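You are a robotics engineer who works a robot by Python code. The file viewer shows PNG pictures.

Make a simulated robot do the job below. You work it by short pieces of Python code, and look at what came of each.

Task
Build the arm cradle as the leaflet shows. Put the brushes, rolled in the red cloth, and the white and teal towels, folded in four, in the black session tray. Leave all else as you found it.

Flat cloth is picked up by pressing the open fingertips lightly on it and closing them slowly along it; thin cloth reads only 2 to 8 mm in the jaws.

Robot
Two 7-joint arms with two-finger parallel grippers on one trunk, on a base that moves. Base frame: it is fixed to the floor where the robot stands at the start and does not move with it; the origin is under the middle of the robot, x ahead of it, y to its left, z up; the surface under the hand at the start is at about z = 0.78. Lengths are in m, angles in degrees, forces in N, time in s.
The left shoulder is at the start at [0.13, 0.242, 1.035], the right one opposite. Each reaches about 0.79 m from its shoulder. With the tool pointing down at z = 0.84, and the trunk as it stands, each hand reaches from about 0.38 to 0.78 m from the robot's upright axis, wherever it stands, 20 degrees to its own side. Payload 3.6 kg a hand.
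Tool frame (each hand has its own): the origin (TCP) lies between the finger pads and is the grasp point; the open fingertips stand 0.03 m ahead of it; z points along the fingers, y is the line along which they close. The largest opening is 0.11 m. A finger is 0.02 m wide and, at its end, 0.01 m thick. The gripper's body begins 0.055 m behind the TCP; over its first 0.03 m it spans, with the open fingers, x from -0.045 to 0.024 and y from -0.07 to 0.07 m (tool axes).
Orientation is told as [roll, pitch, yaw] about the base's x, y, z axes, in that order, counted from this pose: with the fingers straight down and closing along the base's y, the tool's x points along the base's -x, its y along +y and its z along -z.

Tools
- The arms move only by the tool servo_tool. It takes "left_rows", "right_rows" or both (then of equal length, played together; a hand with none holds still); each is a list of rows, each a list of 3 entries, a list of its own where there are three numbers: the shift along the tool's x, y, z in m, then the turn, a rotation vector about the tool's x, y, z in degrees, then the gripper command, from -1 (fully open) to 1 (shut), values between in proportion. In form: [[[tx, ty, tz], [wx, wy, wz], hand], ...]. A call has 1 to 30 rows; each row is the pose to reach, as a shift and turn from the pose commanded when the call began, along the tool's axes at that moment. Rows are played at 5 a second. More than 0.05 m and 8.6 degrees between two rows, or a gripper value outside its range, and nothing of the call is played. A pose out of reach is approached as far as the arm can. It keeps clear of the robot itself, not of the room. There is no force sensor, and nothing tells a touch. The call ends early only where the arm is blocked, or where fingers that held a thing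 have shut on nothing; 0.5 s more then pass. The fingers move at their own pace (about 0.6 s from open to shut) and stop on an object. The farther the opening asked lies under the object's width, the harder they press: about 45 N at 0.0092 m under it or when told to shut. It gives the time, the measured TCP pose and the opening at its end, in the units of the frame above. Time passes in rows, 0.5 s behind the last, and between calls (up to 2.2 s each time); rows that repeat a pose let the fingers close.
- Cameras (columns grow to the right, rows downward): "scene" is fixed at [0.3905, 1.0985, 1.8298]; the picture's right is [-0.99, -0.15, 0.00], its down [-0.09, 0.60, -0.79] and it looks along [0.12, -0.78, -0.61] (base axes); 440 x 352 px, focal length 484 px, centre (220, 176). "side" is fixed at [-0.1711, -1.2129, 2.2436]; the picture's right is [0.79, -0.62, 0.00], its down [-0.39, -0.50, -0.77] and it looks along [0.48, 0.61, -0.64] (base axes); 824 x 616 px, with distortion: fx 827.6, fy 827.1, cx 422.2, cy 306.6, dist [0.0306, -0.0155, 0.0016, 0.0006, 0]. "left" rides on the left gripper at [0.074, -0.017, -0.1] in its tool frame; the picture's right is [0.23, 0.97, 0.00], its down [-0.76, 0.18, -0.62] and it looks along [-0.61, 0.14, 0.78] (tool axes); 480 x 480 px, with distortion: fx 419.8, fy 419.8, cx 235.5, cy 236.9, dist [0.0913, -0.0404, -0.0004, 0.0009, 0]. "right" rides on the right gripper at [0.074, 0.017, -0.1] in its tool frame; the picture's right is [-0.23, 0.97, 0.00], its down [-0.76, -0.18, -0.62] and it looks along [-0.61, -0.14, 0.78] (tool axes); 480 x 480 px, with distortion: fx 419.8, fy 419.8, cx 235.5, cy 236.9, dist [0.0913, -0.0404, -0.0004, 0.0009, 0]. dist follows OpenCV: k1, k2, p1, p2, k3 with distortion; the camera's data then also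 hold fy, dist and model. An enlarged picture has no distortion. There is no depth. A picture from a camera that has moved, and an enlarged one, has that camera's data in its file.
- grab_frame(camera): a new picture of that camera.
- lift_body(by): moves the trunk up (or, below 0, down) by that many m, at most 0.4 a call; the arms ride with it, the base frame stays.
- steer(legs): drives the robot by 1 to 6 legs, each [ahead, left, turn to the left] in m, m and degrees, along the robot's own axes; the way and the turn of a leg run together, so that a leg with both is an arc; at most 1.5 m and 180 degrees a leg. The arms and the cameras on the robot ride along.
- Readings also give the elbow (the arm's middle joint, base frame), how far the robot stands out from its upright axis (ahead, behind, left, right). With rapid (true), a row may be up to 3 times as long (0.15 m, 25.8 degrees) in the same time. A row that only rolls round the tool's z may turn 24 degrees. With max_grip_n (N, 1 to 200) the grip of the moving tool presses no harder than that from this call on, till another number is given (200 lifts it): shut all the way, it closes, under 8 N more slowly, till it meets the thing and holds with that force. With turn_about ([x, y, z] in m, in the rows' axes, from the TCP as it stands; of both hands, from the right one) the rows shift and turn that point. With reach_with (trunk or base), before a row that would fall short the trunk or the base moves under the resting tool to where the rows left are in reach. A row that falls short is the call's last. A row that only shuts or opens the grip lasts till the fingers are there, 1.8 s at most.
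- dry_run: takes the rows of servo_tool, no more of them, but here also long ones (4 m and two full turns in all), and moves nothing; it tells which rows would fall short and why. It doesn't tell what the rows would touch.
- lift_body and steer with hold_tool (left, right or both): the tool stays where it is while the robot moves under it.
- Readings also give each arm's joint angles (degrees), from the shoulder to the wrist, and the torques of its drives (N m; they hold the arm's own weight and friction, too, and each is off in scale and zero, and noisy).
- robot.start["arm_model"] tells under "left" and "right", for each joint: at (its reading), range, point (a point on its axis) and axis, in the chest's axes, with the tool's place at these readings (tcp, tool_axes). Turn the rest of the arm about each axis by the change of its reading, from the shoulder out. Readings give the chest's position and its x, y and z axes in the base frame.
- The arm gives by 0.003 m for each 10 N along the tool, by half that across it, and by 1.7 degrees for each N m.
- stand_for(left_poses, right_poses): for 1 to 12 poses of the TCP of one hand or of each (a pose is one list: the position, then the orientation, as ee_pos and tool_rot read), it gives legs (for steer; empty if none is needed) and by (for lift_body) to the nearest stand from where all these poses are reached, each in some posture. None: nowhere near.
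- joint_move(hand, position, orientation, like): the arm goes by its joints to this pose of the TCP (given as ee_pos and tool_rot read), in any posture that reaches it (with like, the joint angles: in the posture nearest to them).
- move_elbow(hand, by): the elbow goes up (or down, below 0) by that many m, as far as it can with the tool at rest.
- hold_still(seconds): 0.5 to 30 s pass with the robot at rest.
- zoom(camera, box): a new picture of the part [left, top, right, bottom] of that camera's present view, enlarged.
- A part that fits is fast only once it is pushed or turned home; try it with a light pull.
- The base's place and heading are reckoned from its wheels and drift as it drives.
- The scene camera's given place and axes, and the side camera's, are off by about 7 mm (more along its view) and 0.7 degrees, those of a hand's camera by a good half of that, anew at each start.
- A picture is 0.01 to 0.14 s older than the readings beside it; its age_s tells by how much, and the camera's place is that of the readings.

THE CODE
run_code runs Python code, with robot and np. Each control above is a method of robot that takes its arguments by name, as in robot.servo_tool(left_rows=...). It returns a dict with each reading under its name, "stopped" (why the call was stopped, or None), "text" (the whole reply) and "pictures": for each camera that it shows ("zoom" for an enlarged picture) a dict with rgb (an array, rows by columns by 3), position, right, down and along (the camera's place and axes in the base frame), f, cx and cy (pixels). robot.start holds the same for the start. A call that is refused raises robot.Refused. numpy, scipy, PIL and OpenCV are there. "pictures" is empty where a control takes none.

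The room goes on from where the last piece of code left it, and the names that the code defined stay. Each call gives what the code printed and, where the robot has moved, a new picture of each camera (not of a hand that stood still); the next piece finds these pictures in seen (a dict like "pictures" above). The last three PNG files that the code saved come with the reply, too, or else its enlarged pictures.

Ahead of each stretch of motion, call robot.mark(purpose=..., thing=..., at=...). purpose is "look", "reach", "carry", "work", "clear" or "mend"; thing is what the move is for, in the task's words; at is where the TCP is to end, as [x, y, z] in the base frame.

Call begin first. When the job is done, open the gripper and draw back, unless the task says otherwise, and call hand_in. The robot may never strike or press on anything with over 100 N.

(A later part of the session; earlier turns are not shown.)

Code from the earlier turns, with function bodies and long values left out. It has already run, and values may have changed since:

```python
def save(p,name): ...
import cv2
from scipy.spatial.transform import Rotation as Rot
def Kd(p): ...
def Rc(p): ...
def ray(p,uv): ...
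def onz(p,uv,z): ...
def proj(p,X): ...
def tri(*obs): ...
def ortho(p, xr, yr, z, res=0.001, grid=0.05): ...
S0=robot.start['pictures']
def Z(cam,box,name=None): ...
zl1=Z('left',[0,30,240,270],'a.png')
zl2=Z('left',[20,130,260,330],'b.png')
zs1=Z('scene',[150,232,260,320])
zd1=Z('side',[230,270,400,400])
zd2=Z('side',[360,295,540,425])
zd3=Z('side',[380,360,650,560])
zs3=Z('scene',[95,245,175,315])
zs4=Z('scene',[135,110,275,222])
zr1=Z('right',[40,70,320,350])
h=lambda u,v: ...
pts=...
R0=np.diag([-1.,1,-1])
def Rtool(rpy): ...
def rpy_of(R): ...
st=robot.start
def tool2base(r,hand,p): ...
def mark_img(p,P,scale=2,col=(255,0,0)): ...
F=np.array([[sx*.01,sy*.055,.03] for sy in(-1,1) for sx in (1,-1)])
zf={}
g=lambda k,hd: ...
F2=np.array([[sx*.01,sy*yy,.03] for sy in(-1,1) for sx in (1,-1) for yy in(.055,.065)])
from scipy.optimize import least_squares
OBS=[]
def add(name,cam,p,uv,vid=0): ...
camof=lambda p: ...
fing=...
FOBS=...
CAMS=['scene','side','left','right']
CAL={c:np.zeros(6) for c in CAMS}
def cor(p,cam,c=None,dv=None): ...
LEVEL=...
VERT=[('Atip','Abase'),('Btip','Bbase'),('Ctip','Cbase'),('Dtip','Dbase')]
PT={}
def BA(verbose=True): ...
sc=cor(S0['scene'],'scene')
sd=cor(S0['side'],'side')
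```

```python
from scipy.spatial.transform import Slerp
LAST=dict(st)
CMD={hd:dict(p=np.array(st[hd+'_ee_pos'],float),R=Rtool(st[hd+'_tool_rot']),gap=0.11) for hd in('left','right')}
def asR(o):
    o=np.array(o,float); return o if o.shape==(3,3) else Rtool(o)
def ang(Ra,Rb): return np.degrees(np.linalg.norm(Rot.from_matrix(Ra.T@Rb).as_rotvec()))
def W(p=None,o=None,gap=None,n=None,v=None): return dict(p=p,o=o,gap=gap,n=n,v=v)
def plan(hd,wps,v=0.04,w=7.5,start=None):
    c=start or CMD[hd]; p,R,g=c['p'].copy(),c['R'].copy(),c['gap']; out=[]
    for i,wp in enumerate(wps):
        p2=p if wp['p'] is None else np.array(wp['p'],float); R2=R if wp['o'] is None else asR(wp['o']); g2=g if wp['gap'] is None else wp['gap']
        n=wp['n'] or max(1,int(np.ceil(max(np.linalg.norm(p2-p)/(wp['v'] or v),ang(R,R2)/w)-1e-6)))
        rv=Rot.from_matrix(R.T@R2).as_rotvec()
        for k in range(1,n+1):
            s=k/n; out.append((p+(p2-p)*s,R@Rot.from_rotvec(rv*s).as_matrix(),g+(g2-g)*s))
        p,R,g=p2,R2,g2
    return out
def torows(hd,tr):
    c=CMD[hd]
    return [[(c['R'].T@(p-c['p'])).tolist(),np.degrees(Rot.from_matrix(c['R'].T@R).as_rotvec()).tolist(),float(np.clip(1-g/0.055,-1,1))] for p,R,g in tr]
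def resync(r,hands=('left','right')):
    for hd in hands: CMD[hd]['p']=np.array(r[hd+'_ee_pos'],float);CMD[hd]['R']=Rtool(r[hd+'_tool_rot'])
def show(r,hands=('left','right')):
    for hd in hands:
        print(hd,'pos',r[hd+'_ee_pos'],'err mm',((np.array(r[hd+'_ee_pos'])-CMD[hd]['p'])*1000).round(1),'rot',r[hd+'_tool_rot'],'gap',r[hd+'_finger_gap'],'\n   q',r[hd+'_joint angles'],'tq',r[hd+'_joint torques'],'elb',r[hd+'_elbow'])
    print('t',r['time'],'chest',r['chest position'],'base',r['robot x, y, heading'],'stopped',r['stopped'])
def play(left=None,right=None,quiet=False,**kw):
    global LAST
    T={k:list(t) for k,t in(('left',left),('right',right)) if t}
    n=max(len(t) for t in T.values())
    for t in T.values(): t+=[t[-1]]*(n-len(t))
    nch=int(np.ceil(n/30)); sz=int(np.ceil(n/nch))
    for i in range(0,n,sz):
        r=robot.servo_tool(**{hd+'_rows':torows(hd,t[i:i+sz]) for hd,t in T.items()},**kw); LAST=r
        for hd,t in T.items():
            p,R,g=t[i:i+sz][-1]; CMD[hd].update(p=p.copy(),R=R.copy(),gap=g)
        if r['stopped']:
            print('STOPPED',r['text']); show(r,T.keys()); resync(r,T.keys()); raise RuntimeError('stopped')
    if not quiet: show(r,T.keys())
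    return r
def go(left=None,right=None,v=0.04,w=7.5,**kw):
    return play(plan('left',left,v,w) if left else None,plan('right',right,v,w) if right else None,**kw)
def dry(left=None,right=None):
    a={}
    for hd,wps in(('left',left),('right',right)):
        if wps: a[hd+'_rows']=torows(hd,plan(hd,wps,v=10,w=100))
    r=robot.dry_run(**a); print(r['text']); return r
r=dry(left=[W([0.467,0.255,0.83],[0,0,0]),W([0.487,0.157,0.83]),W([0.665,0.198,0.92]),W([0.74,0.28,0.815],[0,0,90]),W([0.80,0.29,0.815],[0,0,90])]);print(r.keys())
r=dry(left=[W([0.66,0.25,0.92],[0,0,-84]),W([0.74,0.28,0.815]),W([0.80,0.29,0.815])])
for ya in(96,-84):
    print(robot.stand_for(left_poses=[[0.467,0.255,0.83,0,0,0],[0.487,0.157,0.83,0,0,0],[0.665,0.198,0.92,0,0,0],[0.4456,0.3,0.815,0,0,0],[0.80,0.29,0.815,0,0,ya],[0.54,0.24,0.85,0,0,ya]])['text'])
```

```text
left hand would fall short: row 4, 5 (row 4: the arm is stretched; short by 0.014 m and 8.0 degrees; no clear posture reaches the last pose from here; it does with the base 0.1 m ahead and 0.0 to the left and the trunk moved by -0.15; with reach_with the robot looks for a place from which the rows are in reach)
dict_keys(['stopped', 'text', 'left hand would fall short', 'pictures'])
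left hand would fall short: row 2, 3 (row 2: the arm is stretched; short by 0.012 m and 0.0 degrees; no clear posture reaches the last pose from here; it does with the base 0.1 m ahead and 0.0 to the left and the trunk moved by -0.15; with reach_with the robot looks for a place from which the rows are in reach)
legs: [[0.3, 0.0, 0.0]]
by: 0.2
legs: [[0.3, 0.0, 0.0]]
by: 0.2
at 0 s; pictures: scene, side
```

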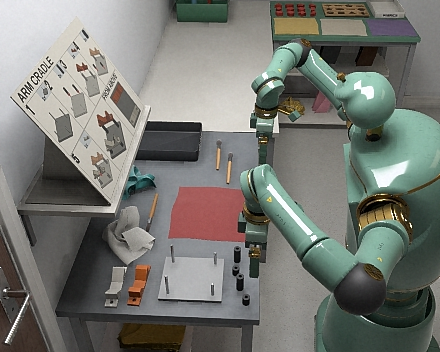

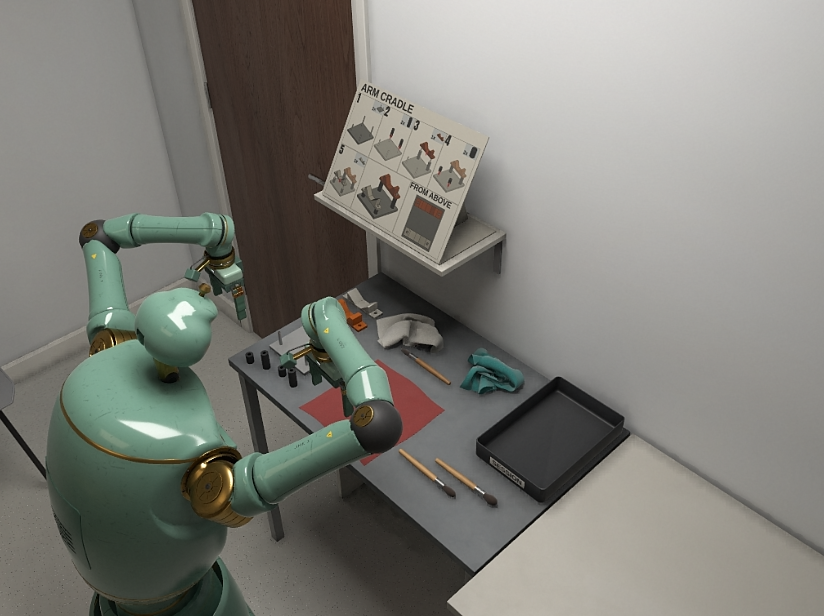

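```python
robot.mark(purpose='reach',thing='long spacer of the arm cradle',at=[0.467,0.255,0.832])
r=robot.steer(legs=[[0.105,0,0]]);LAST=r;print(r['text']);resync(r)
P1=r['pictures'];r1=r
r=dry(left=[W([0.467,0.255,0.83],[0,0,0]),W([0.487,0.157,0.83]),W([0.665,0.198,0.92]),W([0.74,0.28,0.815],[0,0,96]),W([0.80,0.29,0.815],[0,0,96])])
r=dry(left=[W([0.4456,0.30,0.815],[0,0,0]),W([0.485,0.205,0.815]),W([0.66,0.25,0.92],[0,0,-84]),W([0.74,0.28,0.815]),W([0.80,0.29,0.815])])
```

```text
time: 2.1
left_ee_pos: [0.5289, 0.3116, 1.005]
left_tool_rot: [-0.3, -0.2, 0.2]
left_finger_gap: 0.1099
left_joint angles: [162.5, 66.8, -120.3, 122.2, 158.4, -119.8, 92.6]
left_joint torques: [7.42, -6.57, 6.77, -2.99, 0.02, 0.01, 0.11]
left_elbow: [0.331, 0.5191, 1.1449]
right_ee_pos: [0.5477, -0.116, 1.0073]
right_tool_rot: [0.0, -0.1, -0.1]
right_finger_gap: 0.1099
right_joint angles: [140.9, 34.3, -96.3, 114.6, -95.8, 110.0, -136.5]
right_joint torques: [10.76, 0.21, 7.27, -3.73, -0.25, -0.06, 0.15]
right_elbow: [0.4671, -0.394, 1.1809]
trunk travel left (down, up): [-0.154, 0.609]
robot x, y, heading: [0.1046, -0.0, -0.0]
stands out: [0.5, 0.29, 0.59, 0.46]
chest position: [0.2161, -0.0001, 1.0406]
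chest axes: [[0.9513, 0.0008, -0.3081], [-0.0008, 1.0, -0.0001], [0.3081, 0.0004, 0.9513]]
left hand would fall short: row 1 (row 1: joint 4 at its end (1 is at the shoulder); short by 0.025 m and 0.0 degrees; another posture of the arm reaches the last pose; with reach_with the robot looks for a place from which the rows are in reach)
left hand would fall short: row 1, 2 (row 1: joint 4 at its end (1 is at the shoulder); short by 0.053 m and 0.0 degrees; another posture of the arm reaches the last pose; with reach_with the robot looks for a place from which the rows are in reach)
at 2 s; pictures: scene, right, left, side
```

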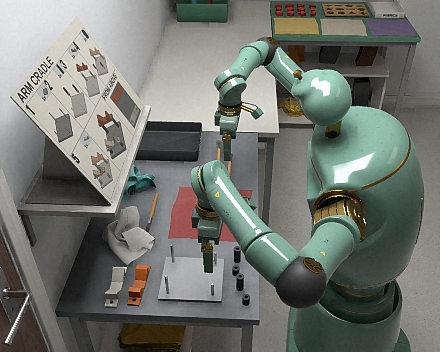

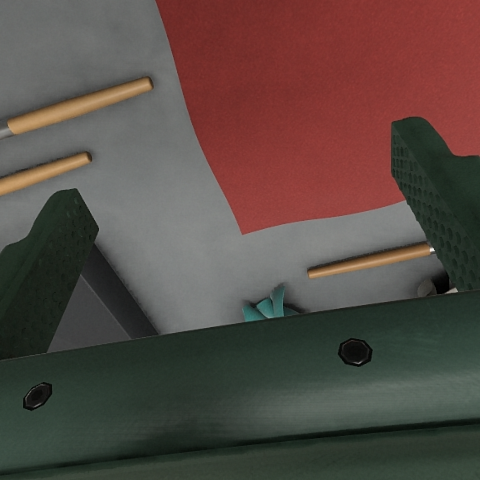

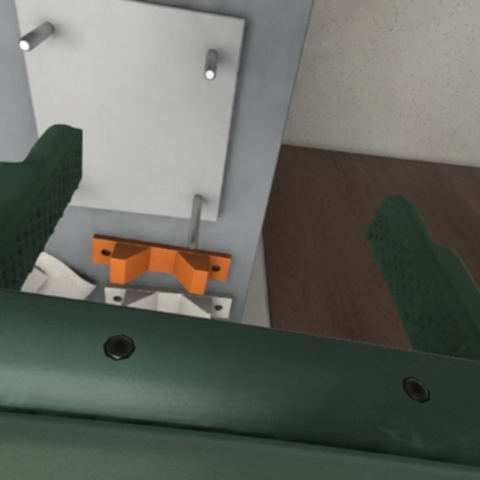

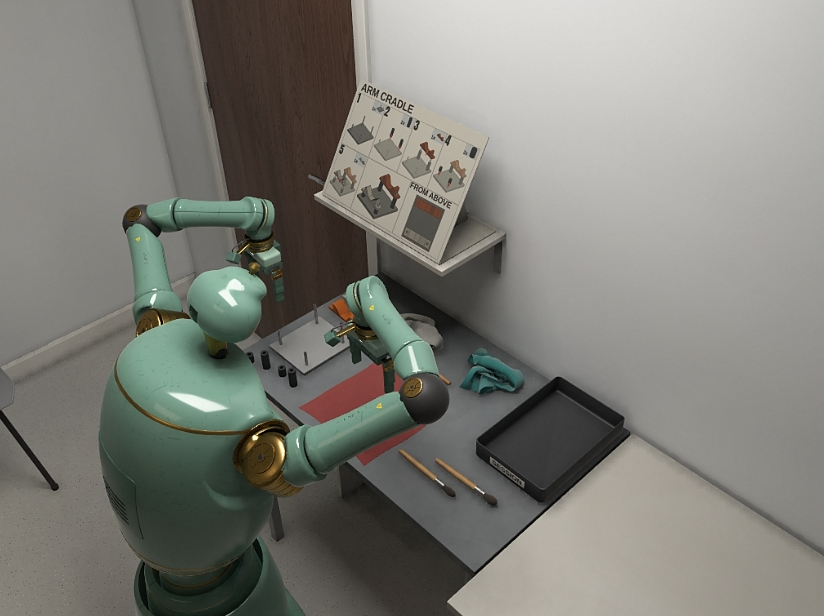

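```python
sp=[[0.467,0.255,0.832,0,0,0],[0.487,0.157,0.832,0,0,0],[0.665,0.198,0.92,0,0,0],[0.655,0.307,0.92,0,0,0],[0.4456,0.3,0.815,0,0,0]]
print(robot.stand_for(left_poses=sp)['text'])
print(robot.stand_for(left_poses=sp+[[0.80,0.29,0.815,0,0,96]])['text'])
print(robot.stand_for(left_poses=sp+[[0.74,0.28,0.815,0,0,96]])['text'])
print(robot.stand_for(left_poses=[[0.80,0.29,0.815,0,0,96]])['text'])
AM=robot.start['arm_model']
def fk(hd,q,r=None):
    m=AM[hd];r=r or LAST
    T=np.eye(4);pts_=[]
    for a,qq,pt,ax in zip(m['at'],q,m['point'],m['axis']):
        pt=np.array(pt);pts_.append(T[:3,:3]@pt+T[:3,3])
        R=Rot.from_rotvec(np.array(ax)/np.linalg.norm(ax)*np.radians(qq-a)).as_matrix()
        J=np.eye(4);J[:3,:3]=R;J[:3,3]=pt-R@pt;T=T@J
    tcp=T[:3,:3]@np.array(m['tcp'])+T[:3,3];Rt=T[:3,:3]@np.array(m['tool_axes']).T
    C=np.array(r['chest axes']).T;c=np.array(r['chest position'])
    return C@tcp+c,C@Rt,np.array(pts_)@C.T+c
for q4 in(2,20,144):
    q=list(LAST['left_joint angles']);q[3]=q4;_,_,pp=fk('left',q);print(q4,np.linalg.norm(pp[5]-pp[1]))
print(fk('left',LAST['left_joint angles']))
zl3=Z('left',[0,0,260,260]);save(cv2.resize(zl3['rgb'],None,fx=2,fy=2,interpolation=cv2.INTER_CUBIC),'a.png')
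zl4=Z('left',[80,180,245,345]);save(cv2.resize(zl4['rgb'],None,fx=2,fy=2,interpolation=cv2.INTER_CUBIC),'b.png')
zr2=Z('right',[70,50,370,350]);save(cv2.resize(zr2['rgb'],None,fx=2,fy=2,interpolation=cv2.INTER_CUBIC),'c.png')
```

```text
legs: []
by: 0.1
legs: [[0.075, -0.075, 0.0]]
by: 0.1
legs: [[0.0, -0.075, 0.0]]
by: 0.0
legs: [[0.0, 0.0, -15.0]]
by: -0.1
2 0.6009911680247494
20 0.6010885289925708
144 0.24194467399414385
(array([0.5281352 , 0.31118984, 1.00583549]), array([[-0.99994879, -0.00397674,  0.00486558],
       [-0.00404568,  1.00000226, -0.00437688],
       [-0.0048657 , -0.0043191 , -0.99995635]]), array([[0.23435202, 0.17351548, 1.03473144],
       [0.23429763, 0.24151548, 1.03472464],
       [0.25560941, 0.32760626, 1.06477406],
       [0.33066936, 0.51849133, 1.14529955],
       [0.40655927, 0.46428799, 1.17064773],
       [0.52721083, 0.31209541, 1.1958472 ],
       [0.527468  , 0.31185174, 1.14079464]]))
at 2 s; pictures: scene, side, a.png, b.png, c.png
```

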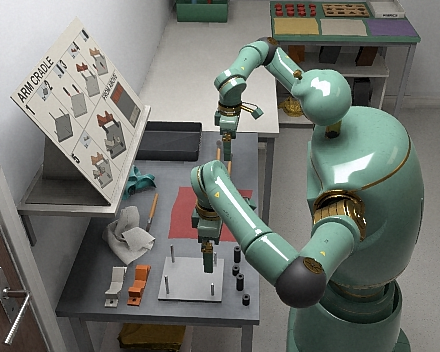

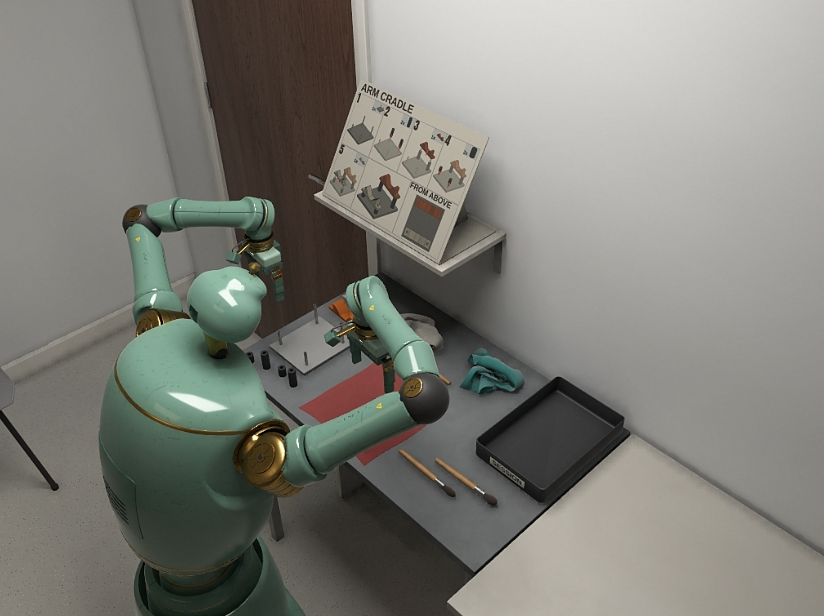

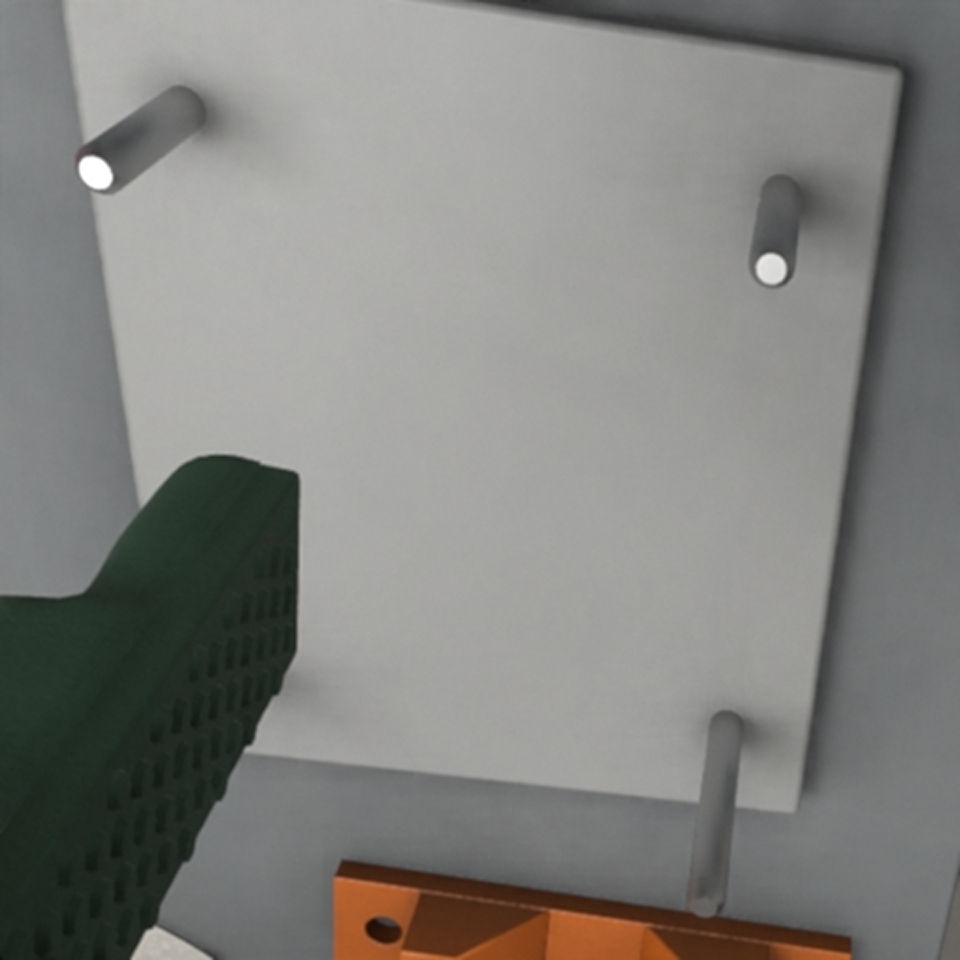

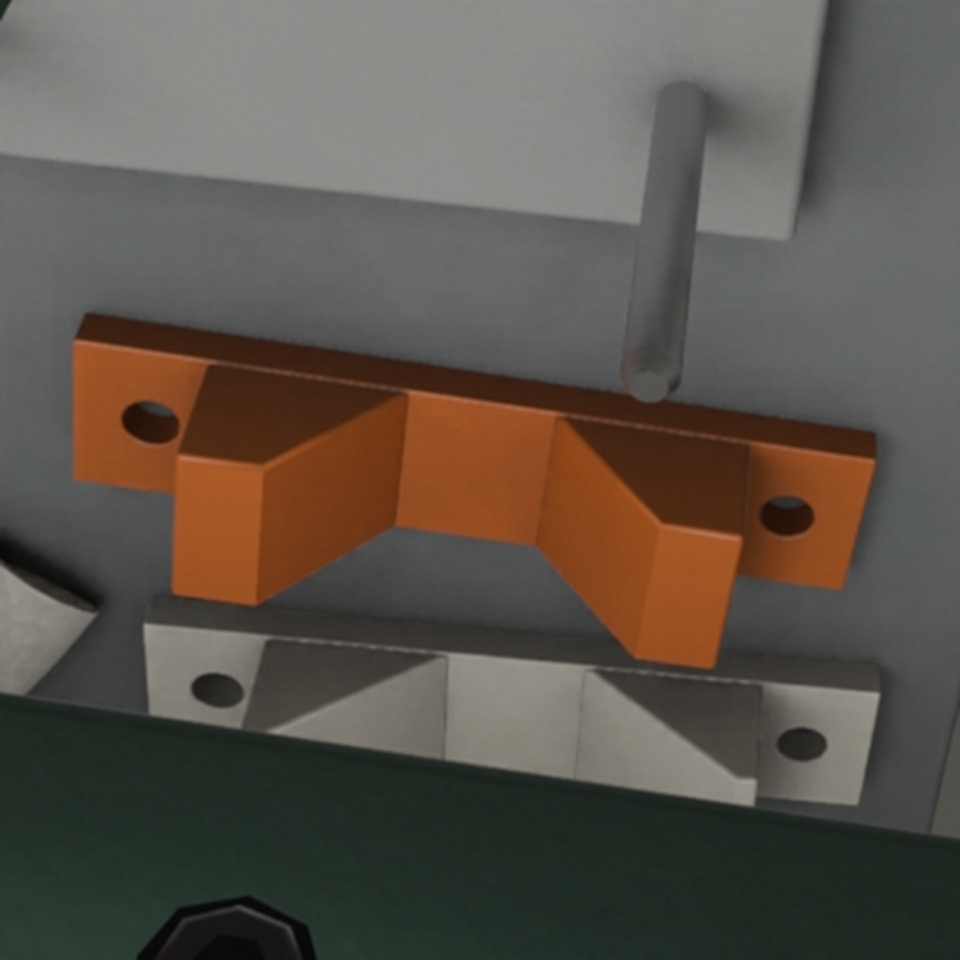

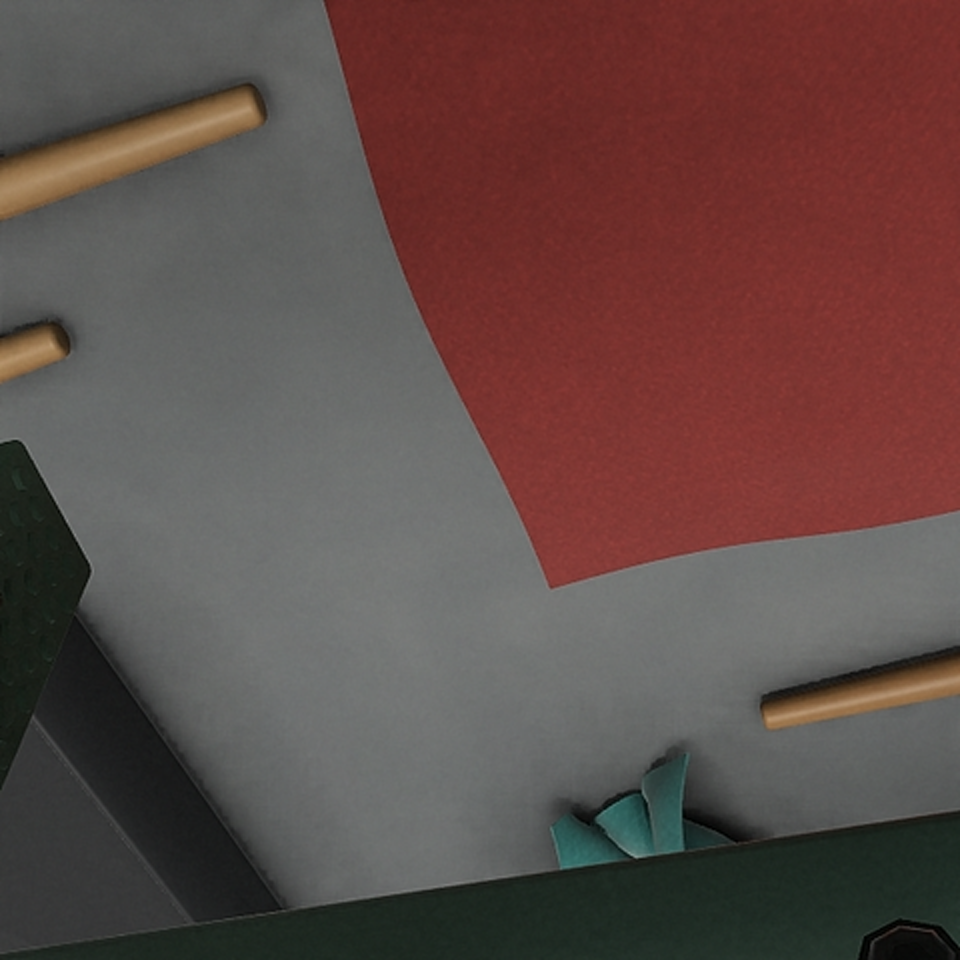

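```python
add('Ctip','left',zl3,h(95,172),1);add('Dtip','left',zl3,h(771,269),1);add('Pnl','left',zl3,h(901,74),1);add('Pfl','left',zl3,h(798,812),1)
add('Btip','left',zl4,h(650,386),1);add('Wt','left',zl4,h(99,610),1);add('Onr','left',zl4,h(75,340),1);add('Wnr','left',zl4,h(144,623),1)
add('OhR','left',zl4,h(150,422),1);add('OhL','left',zl4,h(787,516),1);add('WhR','left',zl4,h(217,690),1);add('WhL','left',zl4,h(802,744),1)
add('OhL','scene',zs3,h(432,556));add('WhL','scene',zs3,h(203,576));add('OhR','side',zd1,(622,261));add('WhR','side',zd1,(696,203))
add('OhornL','left',zl4,h(740,534),1);add('OhornL','scene',zs3,h(491,475))
add('Rfr','right',zr2,h(551,588),1);add('b1e','right',zr2,h(262,103),1);add('b2e','right',zr2,h(66,338),1);add('b3e','right',zr2,h(764,712),1)
LEVEL.append(['OhR','OhL','WhR','WhL','Onr','Wnr'])
V=BA()
r=robot.lift_body(by=0.1,hold_tool='both');LAST=r;print(r['text']);resync(r)
r=dry(left=[W([0.467,0.255,0.83],[0,0,0]),W([0.487,0.157,0.83]),W([0.665,0.198,0.92]),W([0.74,0.28,0.815],[0,0,96]),W([0.80,0.29,0.815],[0,0,96])])
r=dry(left=[W([0.4456,0.30,0.815],[0,0,0]),W([0.485,0.205,0.815]),W([0.66,0.25,0.92],[0,0,-84]),W([0.74,0.28,0.815]),W([0.80,0.29,0.815])])
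```

```text
f left [0.2 0.8]
f left [-2.3  1.3]
f left [ 1.1 -0.9]
f left [ 0.8 -1.6]
f right [ 0.2 -0.8]
f right [ 0.3 -0.6]
f right [0.  0.7]
f right [-0.2  0.3]
cost 20.04112643117319 w 0.009449947085287269
scene [ 1.3  2.1 -3.6] [ 0.42  0.26 -0.12]
side [-0.6 -3.6  1.4] [-0.12  0.02 -0.81]
left [-1.5 -2.  -5.3] [-0.75 -0.42 -0.05]
right [ 0.2 -2.2 -1.6] [-0.1  -0.    0.08]
{('left', 0): array([ 0.2, -0.2, -0.3]), ('left', 1): array([-0.1,  0.2,  0.1]), ('right', 0): array([-2.5, -1.2,  5.7]), ('right', 1): array([-2.8, -0.7,  5.8])}
Abase [0.666  0.1981 0.7925]
Atip [0.6659 0.1981 0.8604]
Bbase [0.6557 0.3079 0.7924]
Btip [0.6556 0.308  0.8604]
Cbase [0.5467 0.1867 0.7923]
Ctip [0.5467 0.1865 0.836 ]
Dbase [0.5361 0.2964 0.7926]
Dtip [0.5361 0.2963 0.8359]
L1 [0.4878 0.1571 0.8312]
L2 [0.4678 0.2554 0.8312]
OhL [0.7384 0.3413 0.7883]
OhR [0.7426 0.2313 0.7884]
OhornL [0.7229 0.331  0.8119]
Onr [0.7271 0.2184 0.7886]
Pfl [0.6768 0.3293 0.7922]
Pfr [0.6912 0.1818 0.7924]
Pnl [0.5099 0.3128 0.7923]
Pnr [0.5245 0.1652 0.7922]
Rfl [0.7057 0.099  0.7814]
Rfr [ 0.7254 -0.1499  0.7814]
S1 [0.4856 0.2058 0.8064]
S2 [0.4462 0.3004 0.8065]
Tnl [ 0.6934 -0.2992  0.8303]
Tnr [ 0.7097 -0.4908  0.8305]
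WhL [0.7957 0.3563 0.7882]
WhR [0.8062 0.2468 0.7883]
Wnr [0.7918 0.2325 0.7881]
Wt [0.7935 0.2241 0.7854]
b1e [ 0.5622 -0.1845  0.786 ]
b2e [ 0.6094 -0.2575  0.7859]
b3e [ 0.7894 -0.0916  0.7863]
time: 4.3
left_ee_pos: [0.5294, 0.3116, 1.0044]
left_tool_rot: [-0.3, -0.1, 0.3]
left_finger_gap: 0.1099
left_joint angles: [138.7, 65.4, -123.2, 121.0, 134.9, -100.9, 81.9]
left_joint torques: [9.72, -4.49, 7.7, -1.67, 0.13, -0.08, 0.15]
left_elbow: [0.323, 0.515, 1.218]
right_ee_pos: [0.5483, -0.1161, 1.0066]
right_tool_rot: [-0.1, -0.1, -0.1]
right_finger_gap: 0.1099
right_joint angles: [123.2, 32.8, -104.8, 113.1, -103.4, 97.0, -132.9]
right_joint torques: [12.78, 0.0, 8.28, -2.73, -0.15, 0.07, 0.06]
right_elbow: [0.4539, -0.3868, 1.235]
trunk travel left (down, up): [-0.254, 0.509]
robot x, y, heading: [0.1045, -0.0, -0.0]
stands out: [0.5, 0.29, 0.59, 0.45]
chest position: [0.1746, 0.0001, 1.1408]
chest axes: [[0.9813, 0.0008, -0.1924], [-0.0008, 1.0, -0.0001], [0.1924, 0.0003, 0.9813]]
left hand would fall short: row 5 (row 5: the arm is stretched; short by 0.019 m and 0.0 degrees; the last pose is in reach with the trunk moved by -0.15 m; with reach_with the robot looks for a place from which the rows are in reach)
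left hand would fall short: row 5 (row 5: the arm is stretched; short by 0.019 m and 0.0 degrees; the last pose is in reach with the trunk moved by -0.15 m; with reach_with the robot looks for a place from which the rows are in reach)
at 4 s; pictures: scene, side
```

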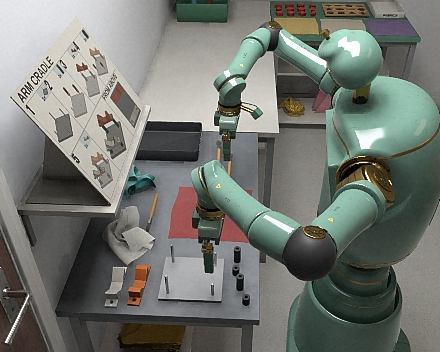

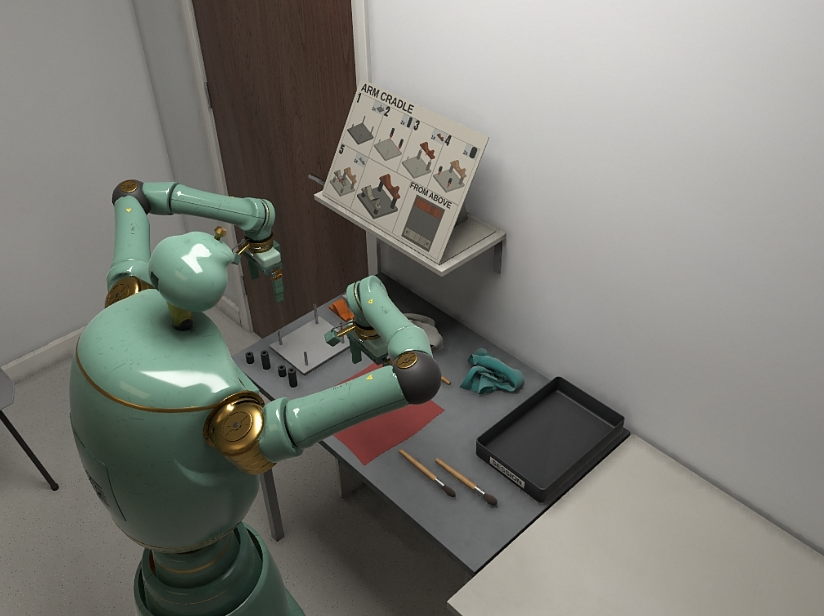

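```python
def ring(c,r,n=16,ax=2):
    t=np.linspace(0,2*np.pi,n,endpoint=False);a=np.zeros((n,3));i,j=[k for k in range(3) if k!=ax];a[:,i]=r*np.cos(t);a[:,j]=r*np.sin(t);return a+c
tcp,Rt,pp=fk('left',LAST['left_joint angles'])
za=Z('side',[190,170,350,310]);zb=Z('scene',[165,145,285,285])
Pm=np.vstack([ring(pp[5],0.05),pp[5],pp[5]+[0,0,.05]])
save(mark_img(cor(za,'side'),Pm,1),'a.png');save(mark_img(cor(zb,'scene'),Pm,2),'b.png')
zc=Z('side',[300,170,520,300]);zc2=Z('scene',[10,95,170,255])
save(np.hstack([zc['rgb'],cv2.resize(zc2['rgb'],(770,zc['rgb'].shape[0]),interpolation=cv2.INTER_CUBIC)]),'c.png');print(zc['rgb'].shape)
```

```text
(613, 824, 3)
at 4 s; pictures: a.png, b.png, c.png
```

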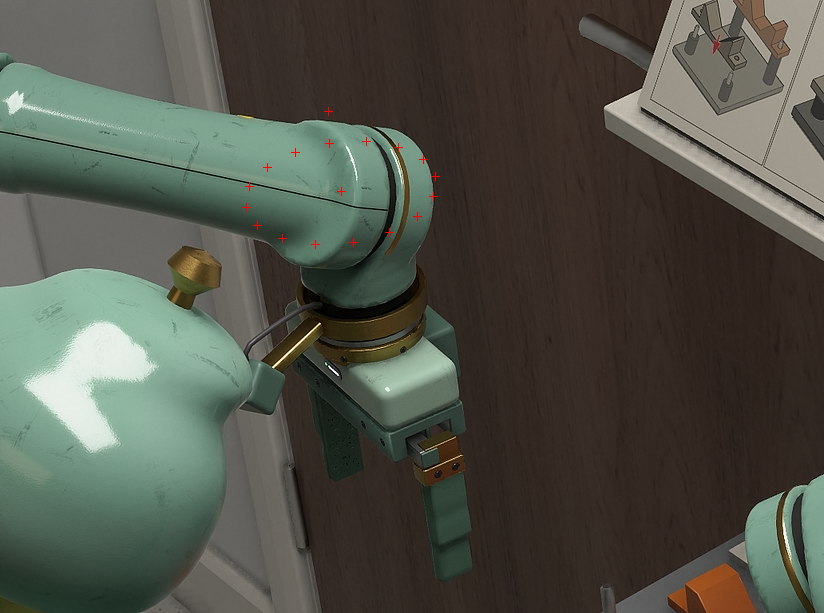

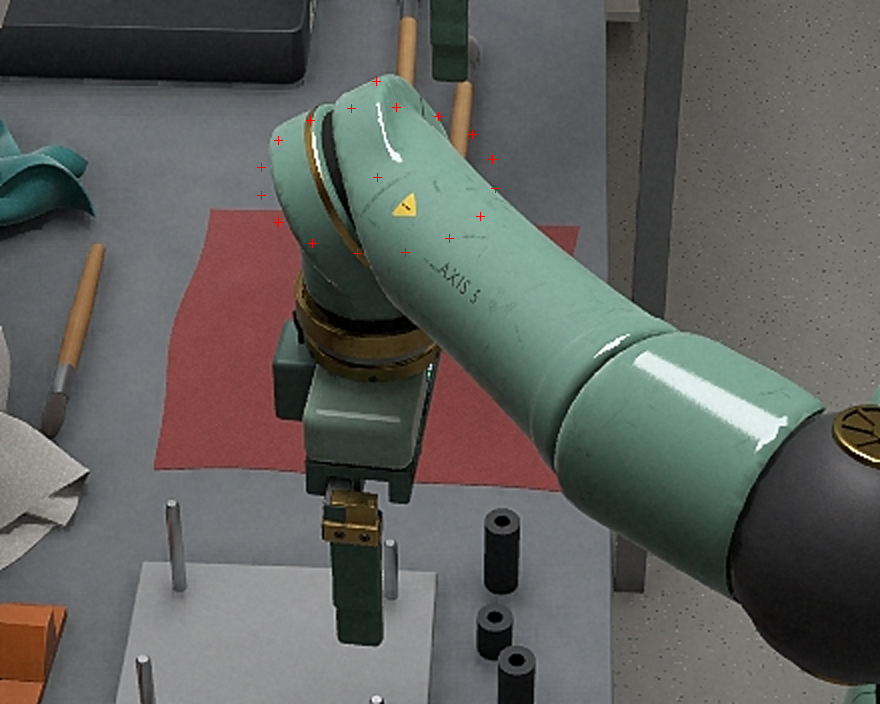

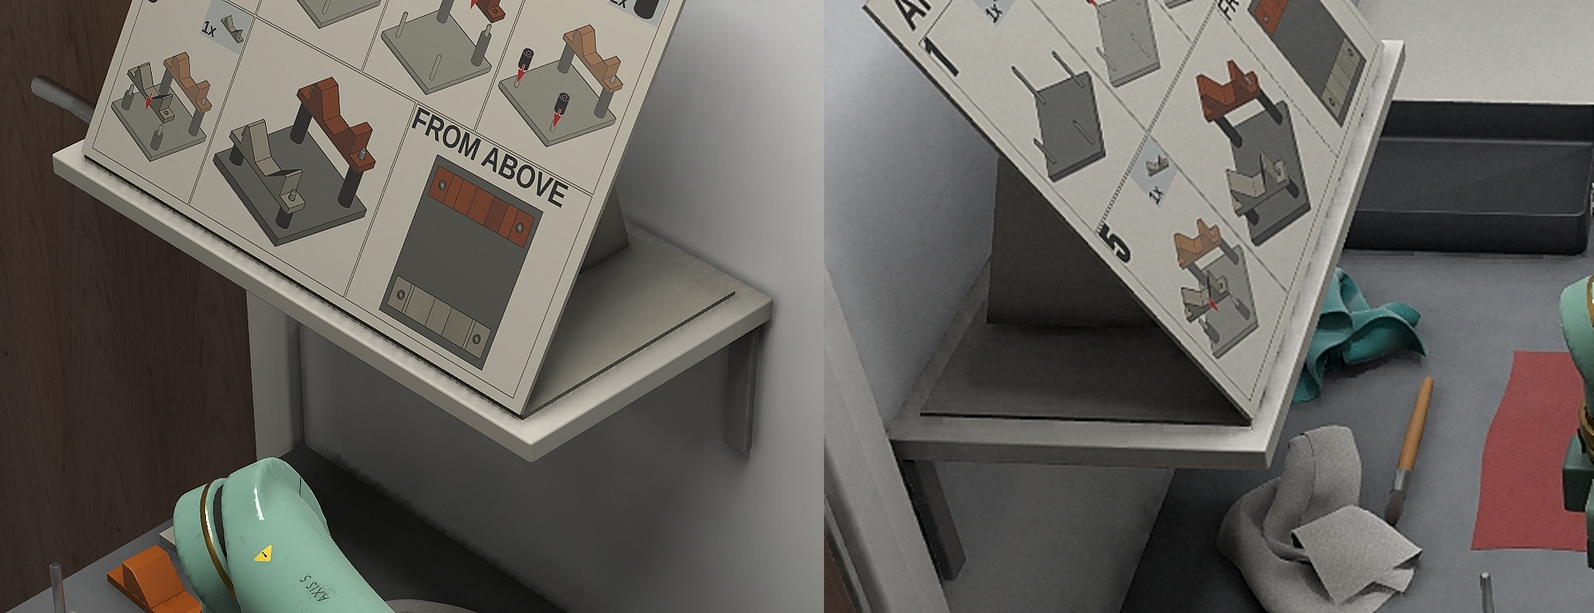

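```python
k=440/770;kk=352/613
f2=lambda u,v:((u-824+.5)*k-.5,(v+.5)*kk-.5)
a,b=cor(zc,'side'),cor(zc2,'scene')
SFL=tri((a,(53,156)),(b,f2(1268,451)));SFR=tri((a,(533,444)),(b,f2(1404,41)));print(SFL,SFR,tri((a,(55,173)),(b,f2(1266,468))))
robot.mark(purpose='reach',thing='first long spacer',at=[0.4678,0.2554,0.832])
r=go(left=[W([0.478,0.265,0.91],[0,0,0],0.045),W([0.4678,0.2554,0.882],gap=0.04,n=2)],v=0.035)
zl=Z('left',[60,30,360,330]);save(mark_img(cor(zl,'left'),[PT[k] for k in('L1','L2','S1','S2','Ctip','Dtip','Pnl','Pnr')]),'a.png')
```

```text
(array([0.72928932, 0.37787176, 1.13452314]), [0.0006, 0.0006]) (array([ 0.77436275, -0.07760116,  1.13459403]), [0.0002, 0.0002]) (array([0.73098307, 0.37857812, 1.12109769]), [0.0007, 0.0007])
left pos [0.4667, 0.2554, 0.8828] err mm [-1.1  0.   0.8] rot [-0.1, 0.2, 0.0] gap 0.0391 
   q [117.1, 62.0, -123.4, 135.5, 106.1, -84.6, 97.1] tq [9.31, -2.05, 6.44, 0.02, 0.13, 0.0, 0.07] elb [0.3581, 0.506, 1.17]
t 6.1 chest [0.1738, -0.0001, 1.1418] base [0.1044, -0.0, -0.0] stopped None
at 6 s; pictures: scene, left, side, a.png
```

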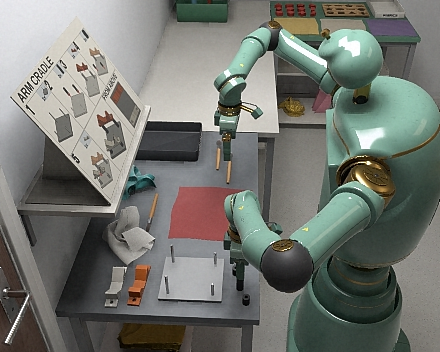

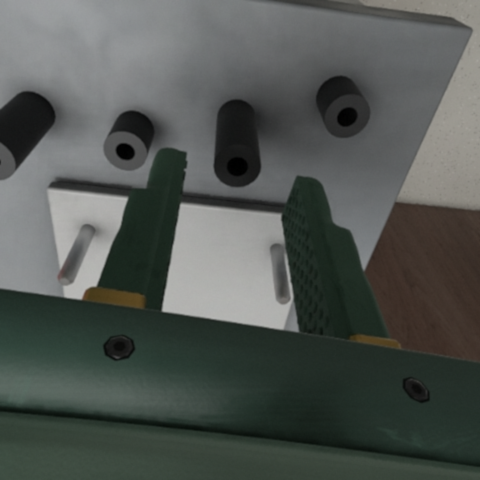

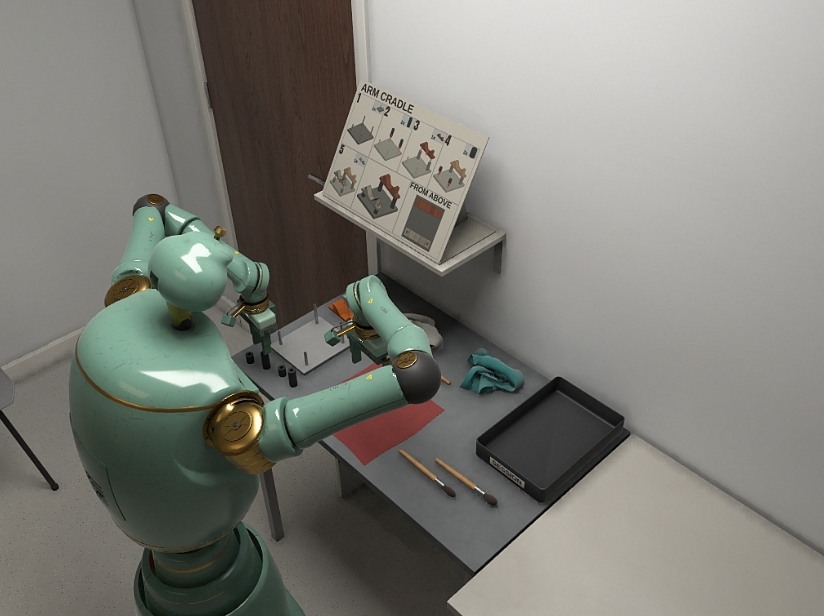

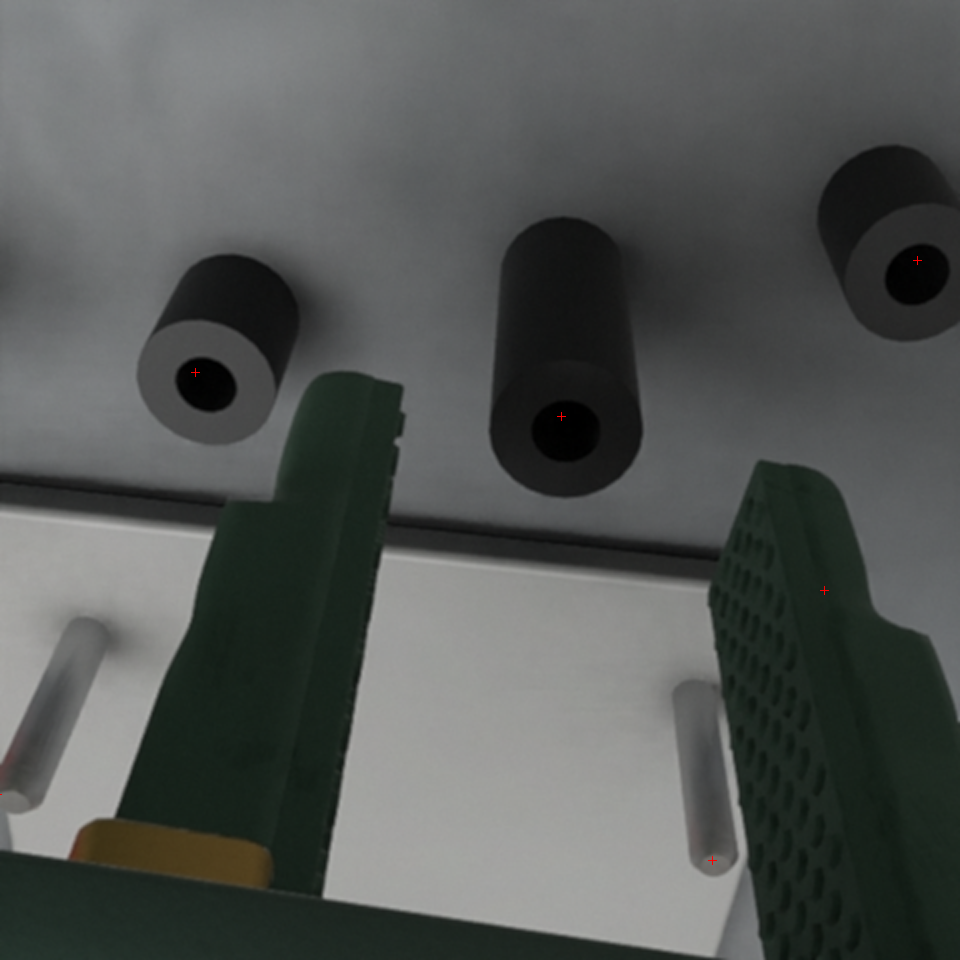

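```python
add('S1','left',zl,h(206,384),2);add('L2','left',zl,h(566,430),2);add('S2','left',zl,h(917,274),2);add('Dtip','left',zl,h(714,865),2);add('Ctip','left',zl,h(14,801),2)
def toolpose(r,hd): return dict(pos=np.array(r[hd+'_ee_pos']),R=Rtool(r[hd+'_tool_rot']))
MOUNT={hd:[] for hd in('left','right')}
def addmount(r,hd):
    p=r['pictures'][hd];T=toolpose(r,hd);MOUNT[hd].append((T['R'].T@(p['position']-T['pos']),Rc(p)@T['R']))
for rr in(st,r1):
    for hd in MOUNT: addmount(rr,hd)
addmount(LAST,'left')
for hd in MOUNT:
    for m in MOUNT[hd]: print(hd,m[0].round(4),m[1].round(4).ravel())
V=BA()
```

```text
Traceback (most recent call last):
  File "code15", line 8, in <module>
    for hd in MOUNT: addmount(rr,hd)
                     ~~~~~~~~^^^^^^^
  File "code15", line 6, in addmount
    p=r['pictures'][hd];T=toolpose(r,hd);MOUNT[hd].append((T['R'].T@(p['position']-T['pos']),Rc(p)@T['R']))
      ~~~~~~~~~~~~~^^^^
KeyError: 'left'
at 6 s; pictures: none, as the robot has not moved
```

```python
for hd,p,rr in(('left',zl3,r1),('right',zr2,r1),('left',zl,LAST)):
    T=toolpose(rr,hd);MOUNT[hd].append((T['R'].T@(p['position']-T['pos']),Rc(p)@T['R']))
for hd in MOUNT:
    for m in MOUNT[hd]: print(hd,m[0].round(4),m[1].round(4).ravel())
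V=BA()
print(LAST['pictures'].keys())
```

```text
left [ 0.0736 -0.0174 -0.1008] [ 2.275e-01  9.738e-01 -3.000e-04 -7.607e-01  1.775e-01 -6.244e-01
 -6.080e-01  1.423e-01  7.811e-01]
left [ 0.0734 -0.0175 -0.1008] [ 2.282e-01  9.736e-01 -8.000e-04 -7.608e-01  1.780e-01 -6.241e-01
 -6.074e-01  1.430e-01  7.815e-01]
left [ 0.0736 -0.0175 -0.1007] [ 0.2282  0.9736 -0.0015 -0.7605  0.1772 -0.6247 -0.6079  0.1436  0.7808]
right [ 0.0731  0.018  -0.1005] [-0.226   0.9742 -0.0012 -0.7615 -0.1775 -0.6234 -0.6075 -0.1399  0.7819]
right [ 0.0732  0.0184 -0.1003] [-0.2271  0.9739 -0.0013 -0.7606 -0.1783 -0.6243 -0.6082 -0.1407  0.7812]
f left [0.4 0.9]
f left [-2.3  1.5]
f left [ 1.2 -0.9]
f left [ 0.7 -1.9]
f right [ 0.1 -0.9]
f right [ 0.2 -0.7]
f right [0.1 0.7]
f right [-0.2  0.4]
cost 22.71717731476595 w 0.009452286976036632
scene [ 1.   1.8 -5.4] [ 0.46  0.3  -0.12]
side [-1.1 -2.7  1.6] [-0.16 -0.01 -0.73]
left [-1.9 -2.3 -5.3] [-0.62 -0.56 -0.06]
right [ 0.1 -2.2 -1.6] [-0.09 -0.04  0.08]
{('left', 0): array([ 0.8,  0. , -0.6]), ('left', 1): array([ 0.6,  0.6, -0.3]), ('left', 2): array([-1.3, -0.8,  0.6]), ('right', 0): array([-1.4, -0.6,  5.6]), ('right', 1): array([-1.6,  0. ,  5.7])}
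Abase [0.6675 0.1989 0.7918]
Atip [0.6673 0.1989 0.8597]
Bbase [0.6571 0.3088 0.7917]
Btip [0.6569 0.3088 0.8597]
Cbase [0.5479 0.1876 0.7916]
Ctip [0.5479 0.1876 0.8352]
Dbase [0.5373 0.2972 0.7919]
Dtip [0.5372 0.297  0.8351]
L1 [0.489  0.1577 0.8305]
L2 [0.469  0.256  0.8305]
OhL [0.7399 0.3425 0.7879]
OhR [0.7441 0.2324 0.7879]
OhornL [0.7244 0.3321 0.8114]
Onr [0.7285 0.2194 0.788 ]
Pfl [0.6783 0.3303 0.7916]
Pfr [0.6927 0.1826 0.7917]
Pnl [0.5111 0.3136 0.7916]
Pnr [0.5257 0.1659 0.7914]
Rfl [0.7072 0.0999 0.7808]
Rfr [ 0.7271 -0.1491  0.7809]
S1 [0.4867 0.2065 0.8057]
S2 [0.4473 0.3011 0.8057]
Tnl [ 0.695  -0.2984  0.8298]
Tnr [ 0.7115 -0.4902  0.83  ]
WhL [0.7972 0.3576 0.7878]
WhR [0.8078 0.2479 0.7878]
Wnr [0.7934 0.2336 0.7876]
Wt [0.795  0.2252 0.7849]
b1e [ 0.5637 -0.1839  0.7854]
b2e [ 0.611  -0.2569  0.7853]
b3e [ 0.7911 -0.0906  0.7858]
dict_keys([])
at 6 s; pictures: none, as the robot has not moved
```

```python
r=go(left=[W([0.471,0.2568,0.850],gap=0.036,n=2),W([0.471,0.2568,0.830],n=2),W(gap=0.0,n=1),W(n=2)],max_grip_n=30)
zl=Z('left',[110,120,350,360]);save(mark_img(cor(zl,'left'),np.vstack([PT['L2'],tool2base(r,'left',[0,0,0])])),'a.png')
```

```text
left pos [0.4708, 0.2572, 0.8306] err mm [-0.2  0.4  0.6] rot [0.0, -0.1, 0.1] gap 0.0191 
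   q [107.9, 60.0, -124.5, 131.3, 95.1, -78.7, 96.2] tq [9.43, -0.92, 6.19, 0.63, 0.06, -0.04, 0.12] elb [0.3699, 0.4999, 1.1429]
t 8.8 chest [0.174, -0.0002, 1.1418] base [0.1045, -0.0, -0.0] stopped None
at 9 s; pictures: scene, left, side, a.png
```

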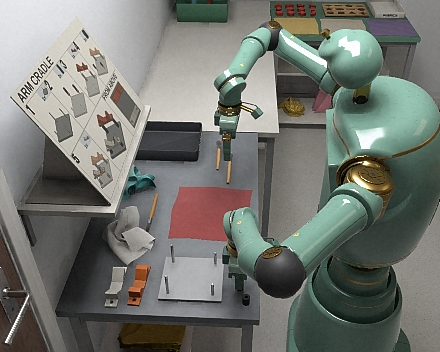

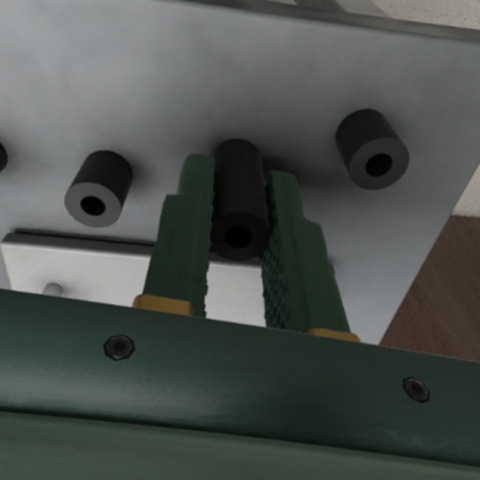

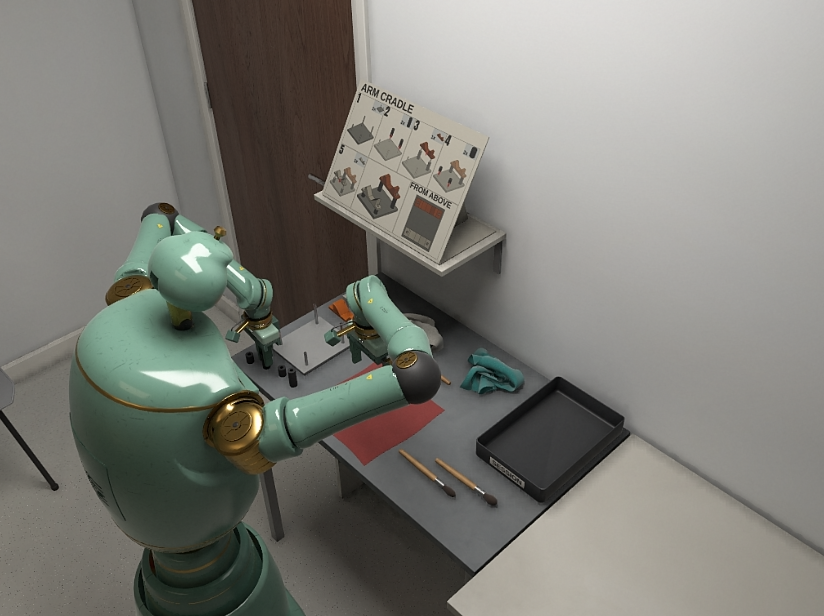

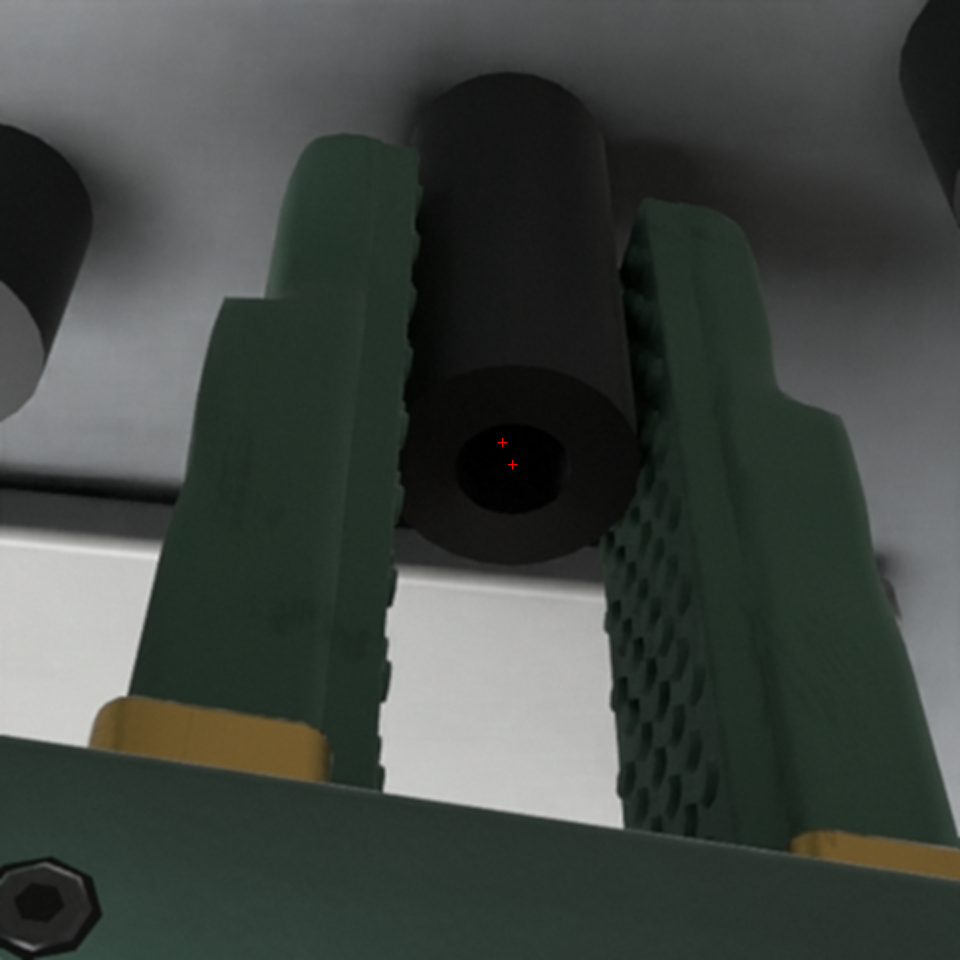

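```python
print(onz(cor(zl,'left'),h(514,469),0.8305)-np.array(r['left_ee_pos']))
robot.mark(purpose='carry',thing='first long spacer onto its long pin',at=[0.657,0.309,0.842])
r=go(left=[W([0.471,0.257,0.87],n=2),W([0.49,0.258,0.91],n=2),W([0.56,0.275,0.937],n=2),W([0.63,0.30,0.94],n=2),W([0.657,0.309,0.938],n=2)])
zl=Z('left',[150,60,330,240]);save(mark_img(cor(zl,'left'),np.vstack([PT['Btip'],PT['Bbase'],tool2base(r,'left',ring([0,0,.05],.01))])),'a.png')
```

```text
[ 5.56732027e-04  3.29497638e-04 -1.00000000e-04]
left pos [0.657, 0.3086, 0.9388] err mm [ 0.  -0.4  0.8] rot [0.1, -0.2, 0.0] gap 0.0191 
   q [117.6, 48.3, -115.8, 89.7, 128.4, -91.8, 64.9] tq [14.1, -2.16, 8.16, -1.91, -0.02, 0.02, 0.09] elb [0.4152, 0.4571, 1.1878]
t 11.3 chest [0.175, -0.0001, 1.1396] base [0.1045, -0.0, -0.0] stopped None
at 11 s; pictures: scene, left, side, a.png
```

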